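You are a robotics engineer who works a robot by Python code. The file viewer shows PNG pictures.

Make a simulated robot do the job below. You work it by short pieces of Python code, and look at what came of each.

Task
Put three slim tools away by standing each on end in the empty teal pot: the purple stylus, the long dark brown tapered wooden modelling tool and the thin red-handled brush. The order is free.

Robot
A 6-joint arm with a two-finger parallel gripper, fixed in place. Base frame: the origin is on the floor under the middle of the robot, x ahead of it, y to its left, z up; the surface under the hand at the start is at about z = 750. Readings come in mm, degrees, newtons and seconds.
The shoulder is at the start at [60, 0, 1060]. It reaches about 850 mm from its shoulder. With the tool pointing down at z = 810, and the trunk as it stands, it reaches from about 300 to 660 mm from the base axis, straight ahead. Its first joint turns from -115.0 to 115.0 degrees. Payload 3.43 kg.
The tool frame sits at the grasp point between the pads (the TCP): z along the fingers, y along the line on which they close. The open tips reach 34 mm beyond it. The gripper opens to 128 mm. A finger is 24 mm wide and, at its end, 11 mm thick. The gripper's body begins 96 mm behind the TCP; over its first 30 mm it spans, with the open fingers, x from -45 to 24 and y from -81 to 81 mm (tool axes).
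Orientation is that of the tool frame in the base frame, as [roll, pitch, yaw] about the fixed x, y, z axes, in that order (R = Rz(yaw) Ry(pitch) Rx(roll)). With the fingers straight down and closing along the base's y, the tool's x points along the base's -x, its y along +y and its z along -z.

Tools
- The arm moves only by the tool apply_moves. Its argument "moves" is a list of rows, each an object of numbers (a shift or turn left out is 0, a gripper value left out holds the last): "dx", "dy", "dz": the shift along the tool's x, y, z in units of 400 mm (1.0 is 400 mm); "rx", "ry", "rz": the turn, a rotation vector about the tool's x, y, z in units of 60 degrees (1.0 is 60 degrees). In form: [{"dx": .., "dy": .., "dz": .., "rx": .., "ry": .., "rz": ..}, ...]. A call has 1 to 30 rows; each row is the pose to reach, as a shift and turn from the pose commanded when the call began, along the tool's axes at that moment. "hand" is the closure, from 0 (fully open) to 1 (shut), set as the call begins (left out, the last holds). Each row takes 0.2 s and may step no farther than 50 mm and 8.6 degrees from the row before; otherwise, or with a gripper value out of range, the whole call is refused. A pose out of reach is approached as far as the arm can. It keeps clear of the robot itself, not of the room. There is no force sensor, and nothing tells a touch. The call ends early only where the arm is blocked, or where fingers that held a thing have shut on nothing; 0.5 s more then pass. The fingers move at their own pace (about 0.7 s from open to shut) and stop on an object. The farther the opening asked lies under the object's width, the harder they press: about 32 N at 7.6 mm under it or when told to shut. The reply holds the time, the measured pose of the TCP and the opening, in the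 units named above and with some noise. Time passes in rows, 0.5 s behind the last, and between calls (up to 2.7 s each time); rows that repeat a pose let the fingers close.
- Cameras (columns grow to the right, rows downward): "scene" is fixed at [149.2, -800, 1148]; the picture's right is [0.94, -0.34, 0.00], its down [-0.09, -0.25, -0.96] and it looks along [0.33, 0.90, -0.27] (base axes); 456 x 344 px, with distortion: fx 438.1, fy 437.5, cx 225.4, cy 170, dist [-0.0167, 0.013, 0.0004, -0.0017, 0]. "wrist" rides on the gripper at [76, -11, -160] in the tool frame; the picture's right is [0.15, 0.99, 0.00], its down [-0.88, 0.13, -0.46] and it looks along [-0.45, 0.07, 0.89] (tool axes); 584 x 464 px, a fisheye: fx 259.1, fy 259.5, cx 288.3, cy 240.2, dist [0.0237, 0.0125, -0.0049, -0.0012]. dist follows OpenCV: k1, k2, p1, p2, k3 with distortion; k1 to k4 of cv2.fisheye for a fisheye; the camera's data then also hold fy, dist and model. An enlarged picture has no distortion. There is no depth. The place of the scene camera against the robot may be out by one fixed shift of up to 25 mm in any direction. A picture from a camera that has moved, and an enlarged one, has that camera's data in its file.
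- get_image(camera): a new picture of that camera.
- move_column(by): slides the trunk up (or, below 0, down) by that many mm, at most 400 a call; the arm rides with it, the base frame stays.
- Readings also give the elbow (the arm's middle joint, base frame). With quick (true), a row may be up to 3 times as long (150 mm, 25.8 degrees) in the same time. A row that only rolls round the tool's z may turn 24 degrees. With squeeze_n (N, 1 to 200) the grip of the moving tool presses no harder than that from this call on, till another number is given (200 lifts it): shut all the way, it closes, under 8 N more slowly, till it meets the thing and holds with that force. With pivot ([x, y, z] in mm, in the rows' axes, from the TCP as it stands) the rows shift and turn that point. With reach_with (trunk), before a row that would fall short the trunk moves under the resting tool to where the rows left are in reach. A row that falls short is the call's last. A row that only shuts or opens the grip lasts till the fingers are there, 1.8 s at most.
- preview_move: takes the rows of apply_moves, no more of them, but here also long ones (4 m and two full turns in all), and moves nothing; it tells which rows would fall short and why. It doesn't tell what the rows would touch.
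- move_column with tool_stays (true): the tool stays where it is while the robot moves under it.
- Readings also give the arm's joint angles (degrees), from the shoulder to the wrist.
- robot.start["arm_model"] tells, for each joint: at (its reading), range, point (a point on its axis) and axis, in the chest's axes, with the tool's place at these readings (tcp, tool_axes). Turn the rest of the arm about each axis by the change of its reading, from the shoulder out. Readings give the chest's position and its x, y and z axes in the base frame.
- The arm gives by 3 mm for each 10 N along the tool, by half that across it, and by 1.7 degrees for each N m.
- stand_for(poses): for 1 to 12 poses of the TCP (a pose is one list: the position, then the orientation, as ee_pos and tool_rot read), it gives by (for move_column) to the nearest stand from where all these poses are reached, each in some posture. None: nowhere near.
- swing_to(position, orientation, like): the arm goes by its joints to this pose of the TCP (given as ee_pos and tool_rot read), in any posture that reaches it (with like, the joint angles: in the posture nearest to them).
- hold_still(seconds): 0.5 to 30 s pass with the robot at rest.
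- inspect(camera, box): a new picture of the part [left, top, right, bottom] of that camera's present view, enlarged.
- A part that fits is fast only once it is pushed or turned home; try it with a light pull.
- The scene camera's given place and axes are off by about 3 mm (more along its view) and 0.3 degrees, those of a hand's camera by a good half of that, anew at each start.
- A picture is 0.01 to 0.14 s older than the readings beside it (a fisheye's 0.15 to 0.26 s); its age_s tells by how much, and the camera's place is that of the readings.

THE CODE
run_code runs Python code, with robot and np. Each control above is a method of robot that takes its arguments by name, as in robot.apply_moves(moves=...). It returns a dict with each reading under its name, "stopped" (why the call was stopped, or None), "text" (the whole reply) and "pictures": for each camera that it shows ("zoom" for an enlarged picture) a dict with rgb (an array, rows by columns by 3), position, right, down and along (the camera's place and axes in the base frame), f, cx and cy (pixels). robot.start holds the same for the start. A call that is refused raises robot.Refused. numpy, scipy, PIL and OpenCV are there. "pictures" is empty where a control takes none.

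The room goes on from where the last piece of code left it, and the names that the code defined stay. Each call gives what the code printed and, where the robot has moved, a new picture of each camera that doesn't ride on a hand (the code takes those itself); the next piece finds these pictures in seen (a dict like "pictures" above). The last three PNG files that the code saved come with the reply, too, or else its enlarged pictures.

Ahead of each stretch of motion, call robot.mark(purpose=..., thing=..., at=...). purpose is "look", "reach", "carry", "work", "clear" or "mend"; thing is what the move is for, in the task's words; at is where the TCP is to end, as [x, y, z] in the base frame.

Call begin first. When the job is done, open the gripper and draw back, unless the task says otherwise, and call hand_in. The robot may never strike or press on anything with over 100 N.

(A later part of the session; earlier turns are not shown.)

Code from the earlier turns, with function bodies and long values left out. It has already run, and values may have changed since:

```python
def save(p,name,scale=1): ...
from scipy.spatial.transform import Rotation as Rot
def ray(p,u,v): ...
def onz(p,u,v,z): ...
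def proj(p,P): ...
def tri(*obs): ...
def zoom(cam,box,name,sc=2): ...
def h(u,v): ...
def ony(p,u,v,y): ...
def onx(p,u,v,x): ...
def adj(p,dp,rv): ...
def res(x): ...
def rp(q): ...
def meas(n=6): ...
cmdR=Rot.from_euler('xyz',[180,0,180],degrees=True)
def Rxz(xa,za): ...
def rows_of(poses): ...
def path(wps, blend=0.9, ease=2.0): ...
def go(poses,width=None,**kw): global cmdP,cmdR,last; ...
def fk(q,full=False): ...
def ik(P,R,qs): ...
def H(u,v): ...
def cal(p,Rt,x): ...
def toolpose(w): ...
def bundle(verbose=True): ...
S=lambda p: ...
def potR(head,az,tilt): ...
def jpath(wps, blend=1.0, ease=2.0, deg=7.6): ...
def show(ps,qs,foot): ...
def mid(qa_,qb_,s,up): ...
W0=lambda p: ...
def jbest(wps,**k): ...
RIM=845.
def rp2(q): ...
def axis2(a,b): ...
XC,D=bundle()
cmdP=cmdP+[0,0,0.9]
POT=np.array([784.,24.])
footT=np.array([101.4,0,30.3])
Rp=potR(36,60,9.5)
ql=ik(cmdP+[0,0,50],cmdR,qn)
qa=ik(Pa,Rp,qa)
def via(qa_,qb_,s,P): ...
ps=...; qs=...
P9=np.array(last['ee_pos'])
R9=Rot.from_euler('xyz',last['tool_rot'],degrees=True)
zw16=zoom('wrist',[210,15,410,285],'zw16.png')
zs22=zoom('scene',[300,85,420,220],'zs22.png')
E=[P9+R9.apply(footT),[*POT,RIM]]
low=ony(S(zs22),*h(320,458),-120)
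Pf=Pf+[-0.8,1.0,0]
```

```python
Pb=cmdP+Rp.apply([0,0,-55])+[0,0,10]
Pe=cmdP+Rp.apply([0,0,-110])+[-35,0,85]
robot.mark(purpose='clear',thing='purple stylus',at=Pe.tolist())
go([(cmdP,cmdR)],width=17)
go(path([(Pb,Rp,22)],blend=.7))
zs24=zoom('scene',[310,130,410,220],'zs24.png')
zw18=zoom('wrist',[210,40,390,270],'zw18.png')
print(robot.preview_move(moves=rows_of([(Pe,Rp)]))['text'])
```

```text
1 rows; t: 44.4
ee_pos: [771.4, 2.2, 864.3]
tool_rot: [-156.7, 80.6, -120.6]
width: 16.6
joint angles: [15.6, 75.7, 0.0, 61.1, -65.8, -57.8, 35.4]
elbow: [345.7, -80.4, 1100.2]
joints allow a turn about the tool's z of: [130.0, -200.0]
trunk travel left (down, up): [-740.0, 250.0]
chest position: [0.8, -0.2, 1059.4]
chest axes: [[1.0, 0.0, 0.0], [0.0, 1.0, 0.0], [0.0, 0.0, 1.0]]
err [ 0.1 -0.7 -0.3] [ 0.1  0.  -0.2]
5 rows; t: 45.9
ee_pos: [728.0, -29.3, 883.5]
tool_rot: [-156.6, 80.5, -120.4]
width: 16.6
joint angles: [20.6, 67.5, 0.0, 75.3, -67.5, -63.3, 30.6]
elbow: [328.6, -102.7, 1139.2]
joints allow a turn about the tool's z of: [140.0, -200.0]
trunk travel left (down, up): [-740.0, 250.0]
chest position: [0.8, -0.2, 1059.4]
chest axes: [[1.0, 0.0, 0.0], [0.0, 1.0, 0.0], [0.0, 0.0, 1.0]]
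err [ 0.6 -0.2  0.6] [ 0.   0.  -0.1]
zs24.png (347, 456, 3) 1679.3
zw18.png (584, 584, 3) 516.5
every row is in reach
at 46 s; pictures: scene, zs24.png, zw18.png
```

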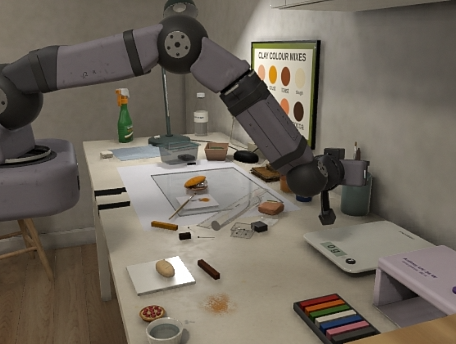

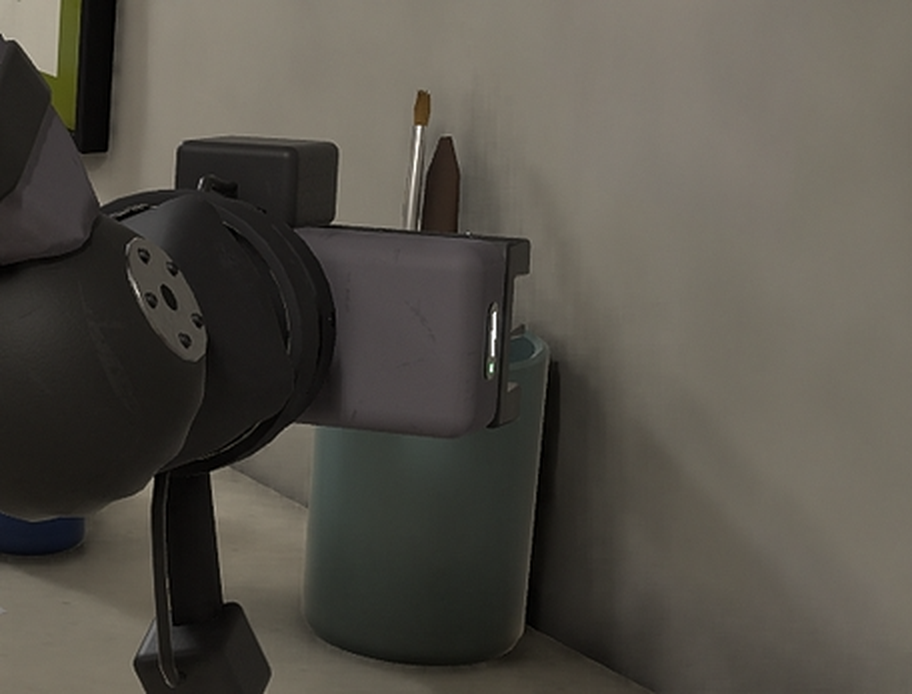

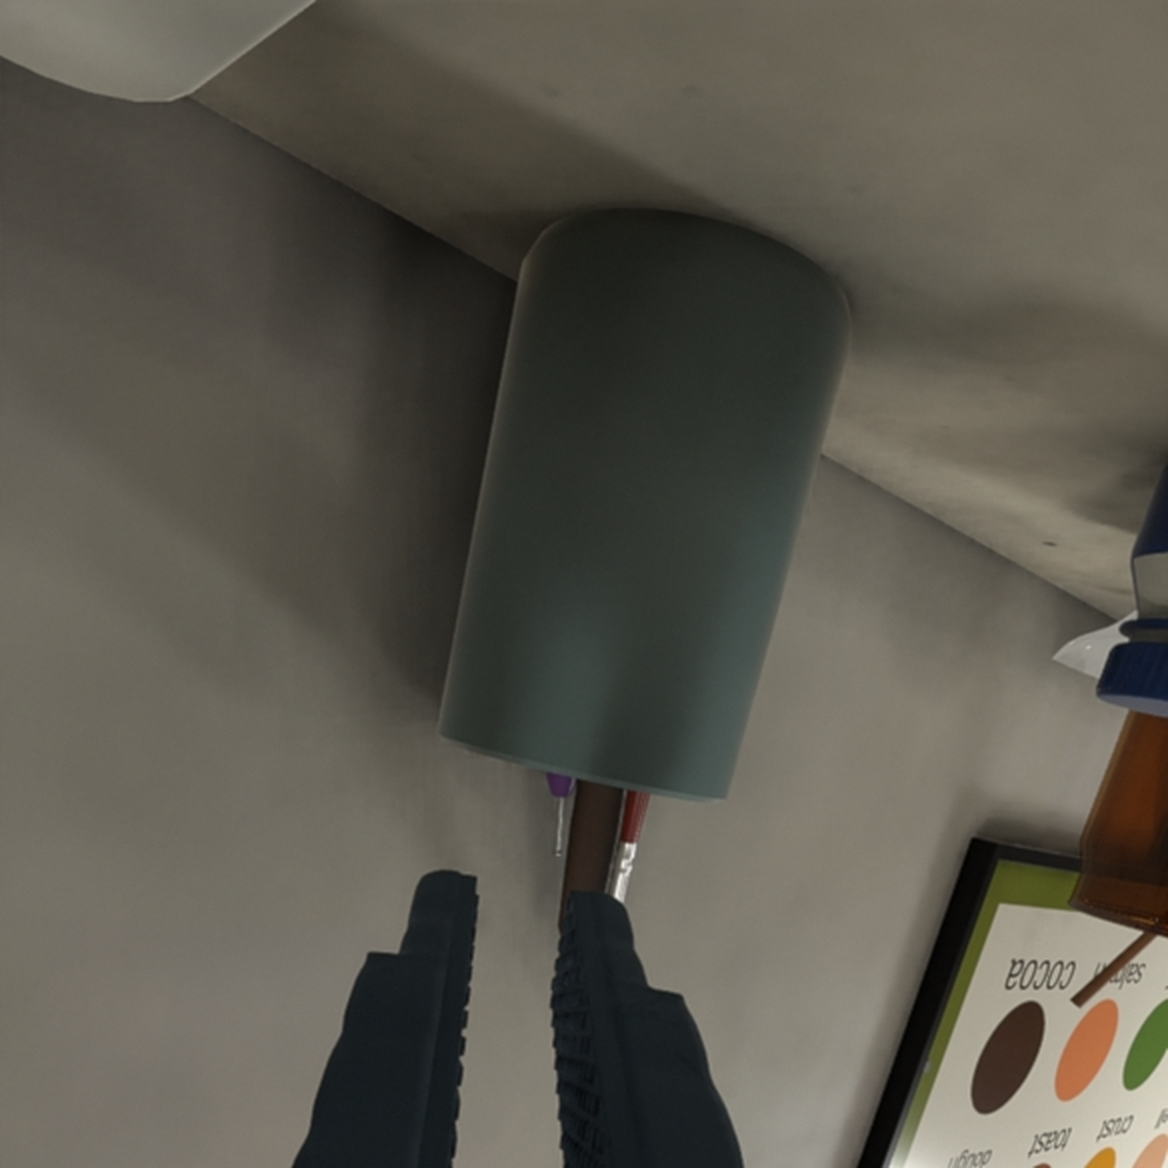

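```python
Pe=np.array([650,-45,990.])
print(robot.preview_move(moves=rows_of([(Pe,Rp)]))['text'])
robot.mark(purpose='clear',thing='teal pot',at=Pe.tolist())
go(path([(Pe,Rp,32)],blend=.7),width=100)
zs25=zoom('scene',[320,132,400,220],'zs25.png')
zw19=zoom('wrist',[230,70,390,230],'zw19.png')
s1=robot.get_image(camera='scene')['pictures']['scene'];save(s1,'s1.png',3)
```

```text
every row is in reach
7 rows; t: 47.7
ee_pos: [650.3, -46.1, 991.1]
tool_rot: [-156.8, 80.5, -120.5]
width: 100.0
joint angles: [26.2, 42.8, 0.0, 101.2, -72.0, -66.8, 30.6]
elbow: [264.2, -100.5, 1255.4]
joints allow a turn about the tool's z of: [140.0, -200.0]
trunk travel left (down, up): [-740.0, 250.0]
chest position: [0.8, -0.2, 1059.4]
chest axes: [[1.0, 0.0, 0.0], [0.0, 1.0, 0.0], [0.0, 0.0, 1.0]]
err [ 0.3 -1.1  1.1] [0.  0.1 0. ]
zs25.png (347, 456, 3) 1718.2
zw19.png (584, 584, 3) 765.8
at 48 s; pictures: scene, zs25.png, zw19.png, s1.png
```

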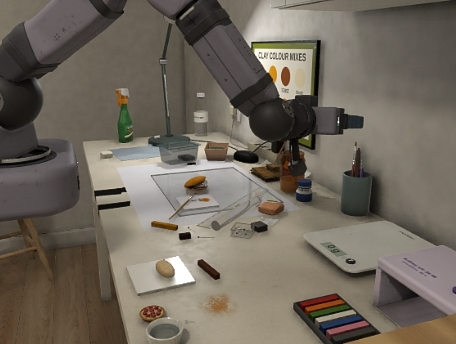

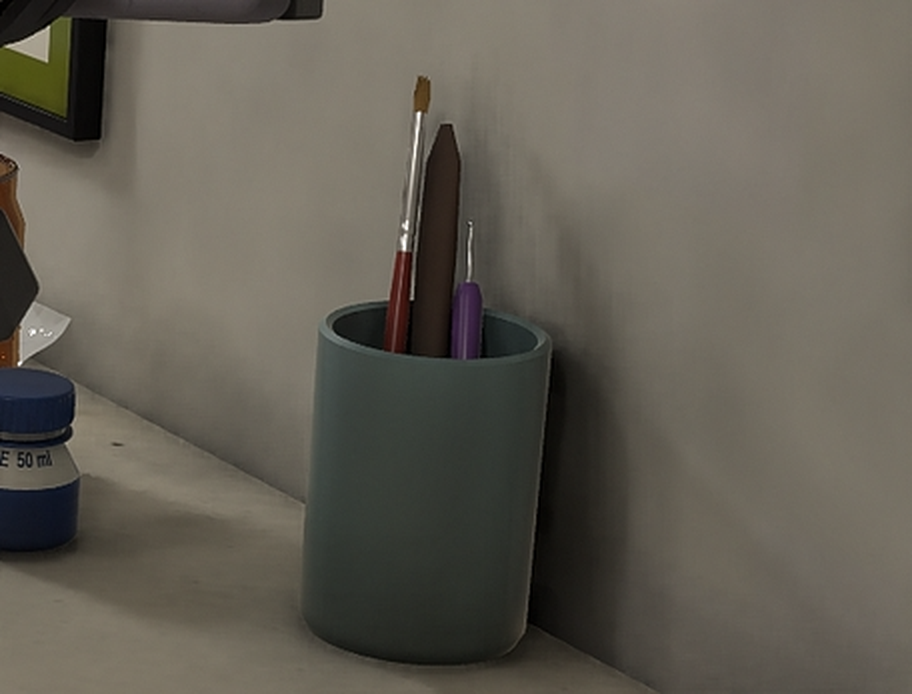

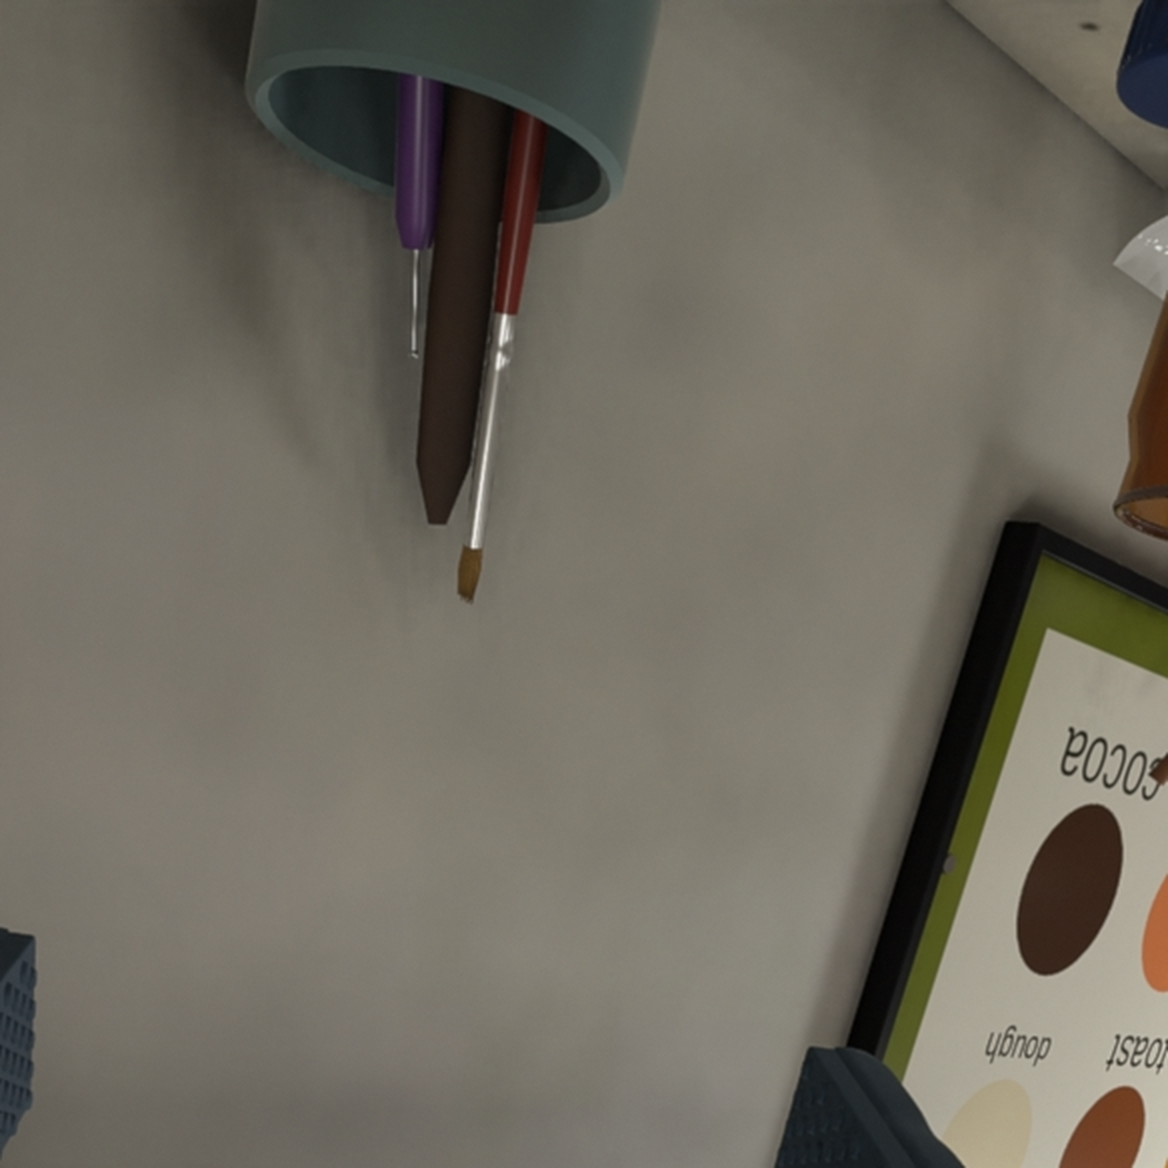

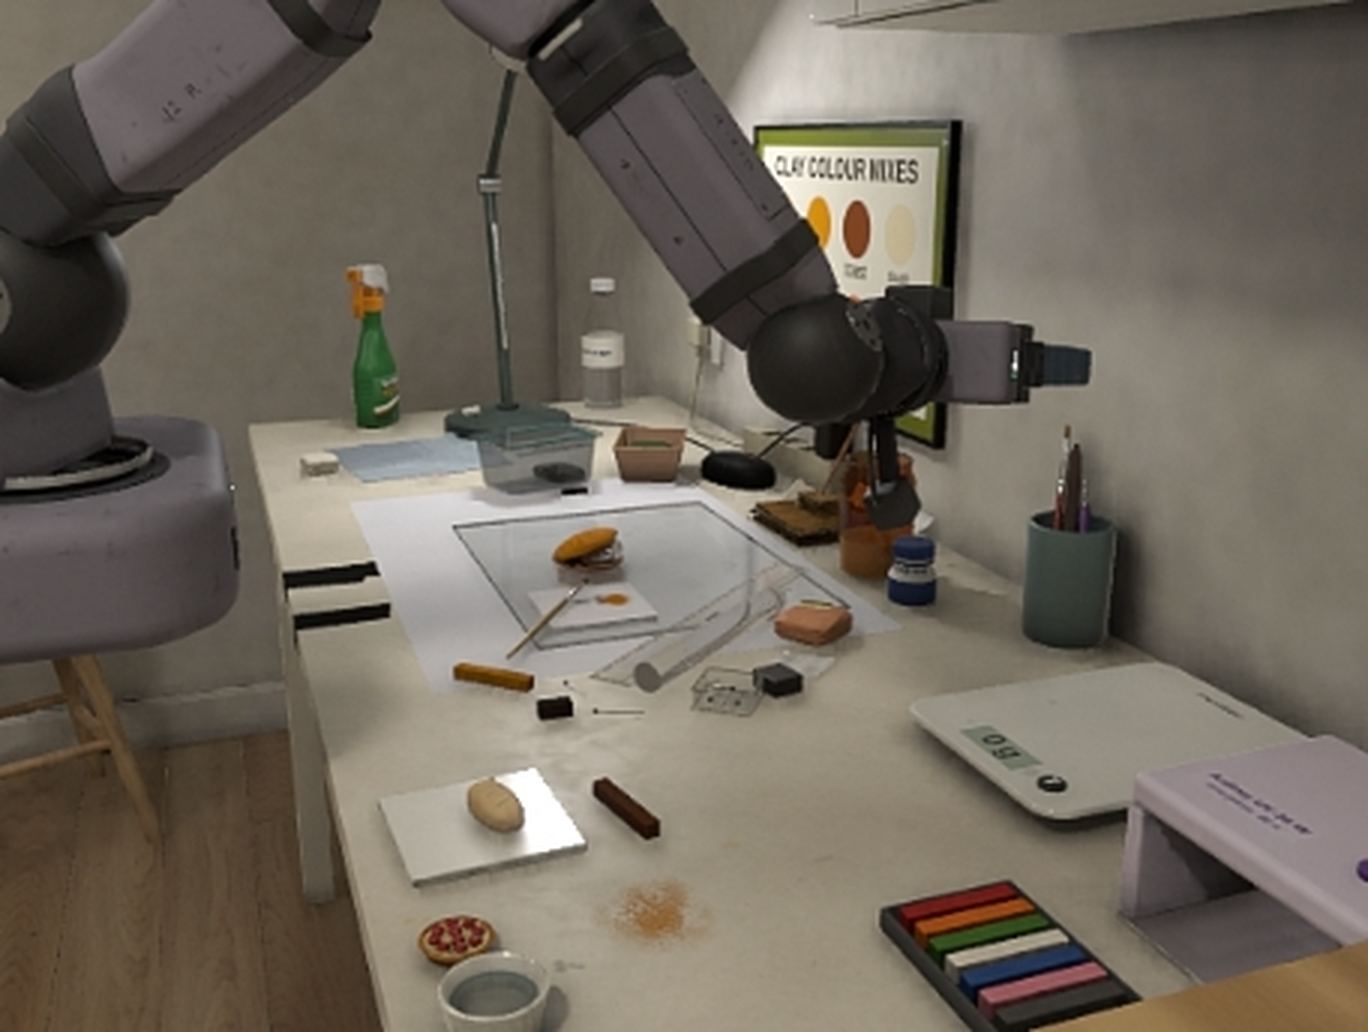

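```python
c=cal(zw19,cmdR,XC);s=S(zs25)
for n,L,a,b in [('brush',169,((466,602),(530,120)),((423,76),(395,350))),('mod',152.4,((437,524),(476,100)),((446,124),(429,355))),('stylus',130,((414,358),(421,80)),((470,221),(466,358)))]:
    t,e=tri((c,*h(*a[0])),(s,*h(*b[0])));u=axis2((c,*a),(s,*b));print(n,'top',t,e,'lean',round(np.degrees(np.arccos(u[2])),1),'foot',t-L*u)
```

```text
brush top [806.8  70.4 914.4] [1.1, 1.1] lean 22.6 foot [765.3  20.6 758.4]
mod top [809.7  60.7 900.9] [1.0, 1.0] lean 22.8 foot [775.   12.9 760.4]
stylus top [813.6  49.7 872. ] [0.8, 0.8] lean 26.9 foot [783.1  -0.7 756.1]
at 48 s; pictures: none, as the robot has not moved
```

Request:
hand_in()

```text
Handed in.
```

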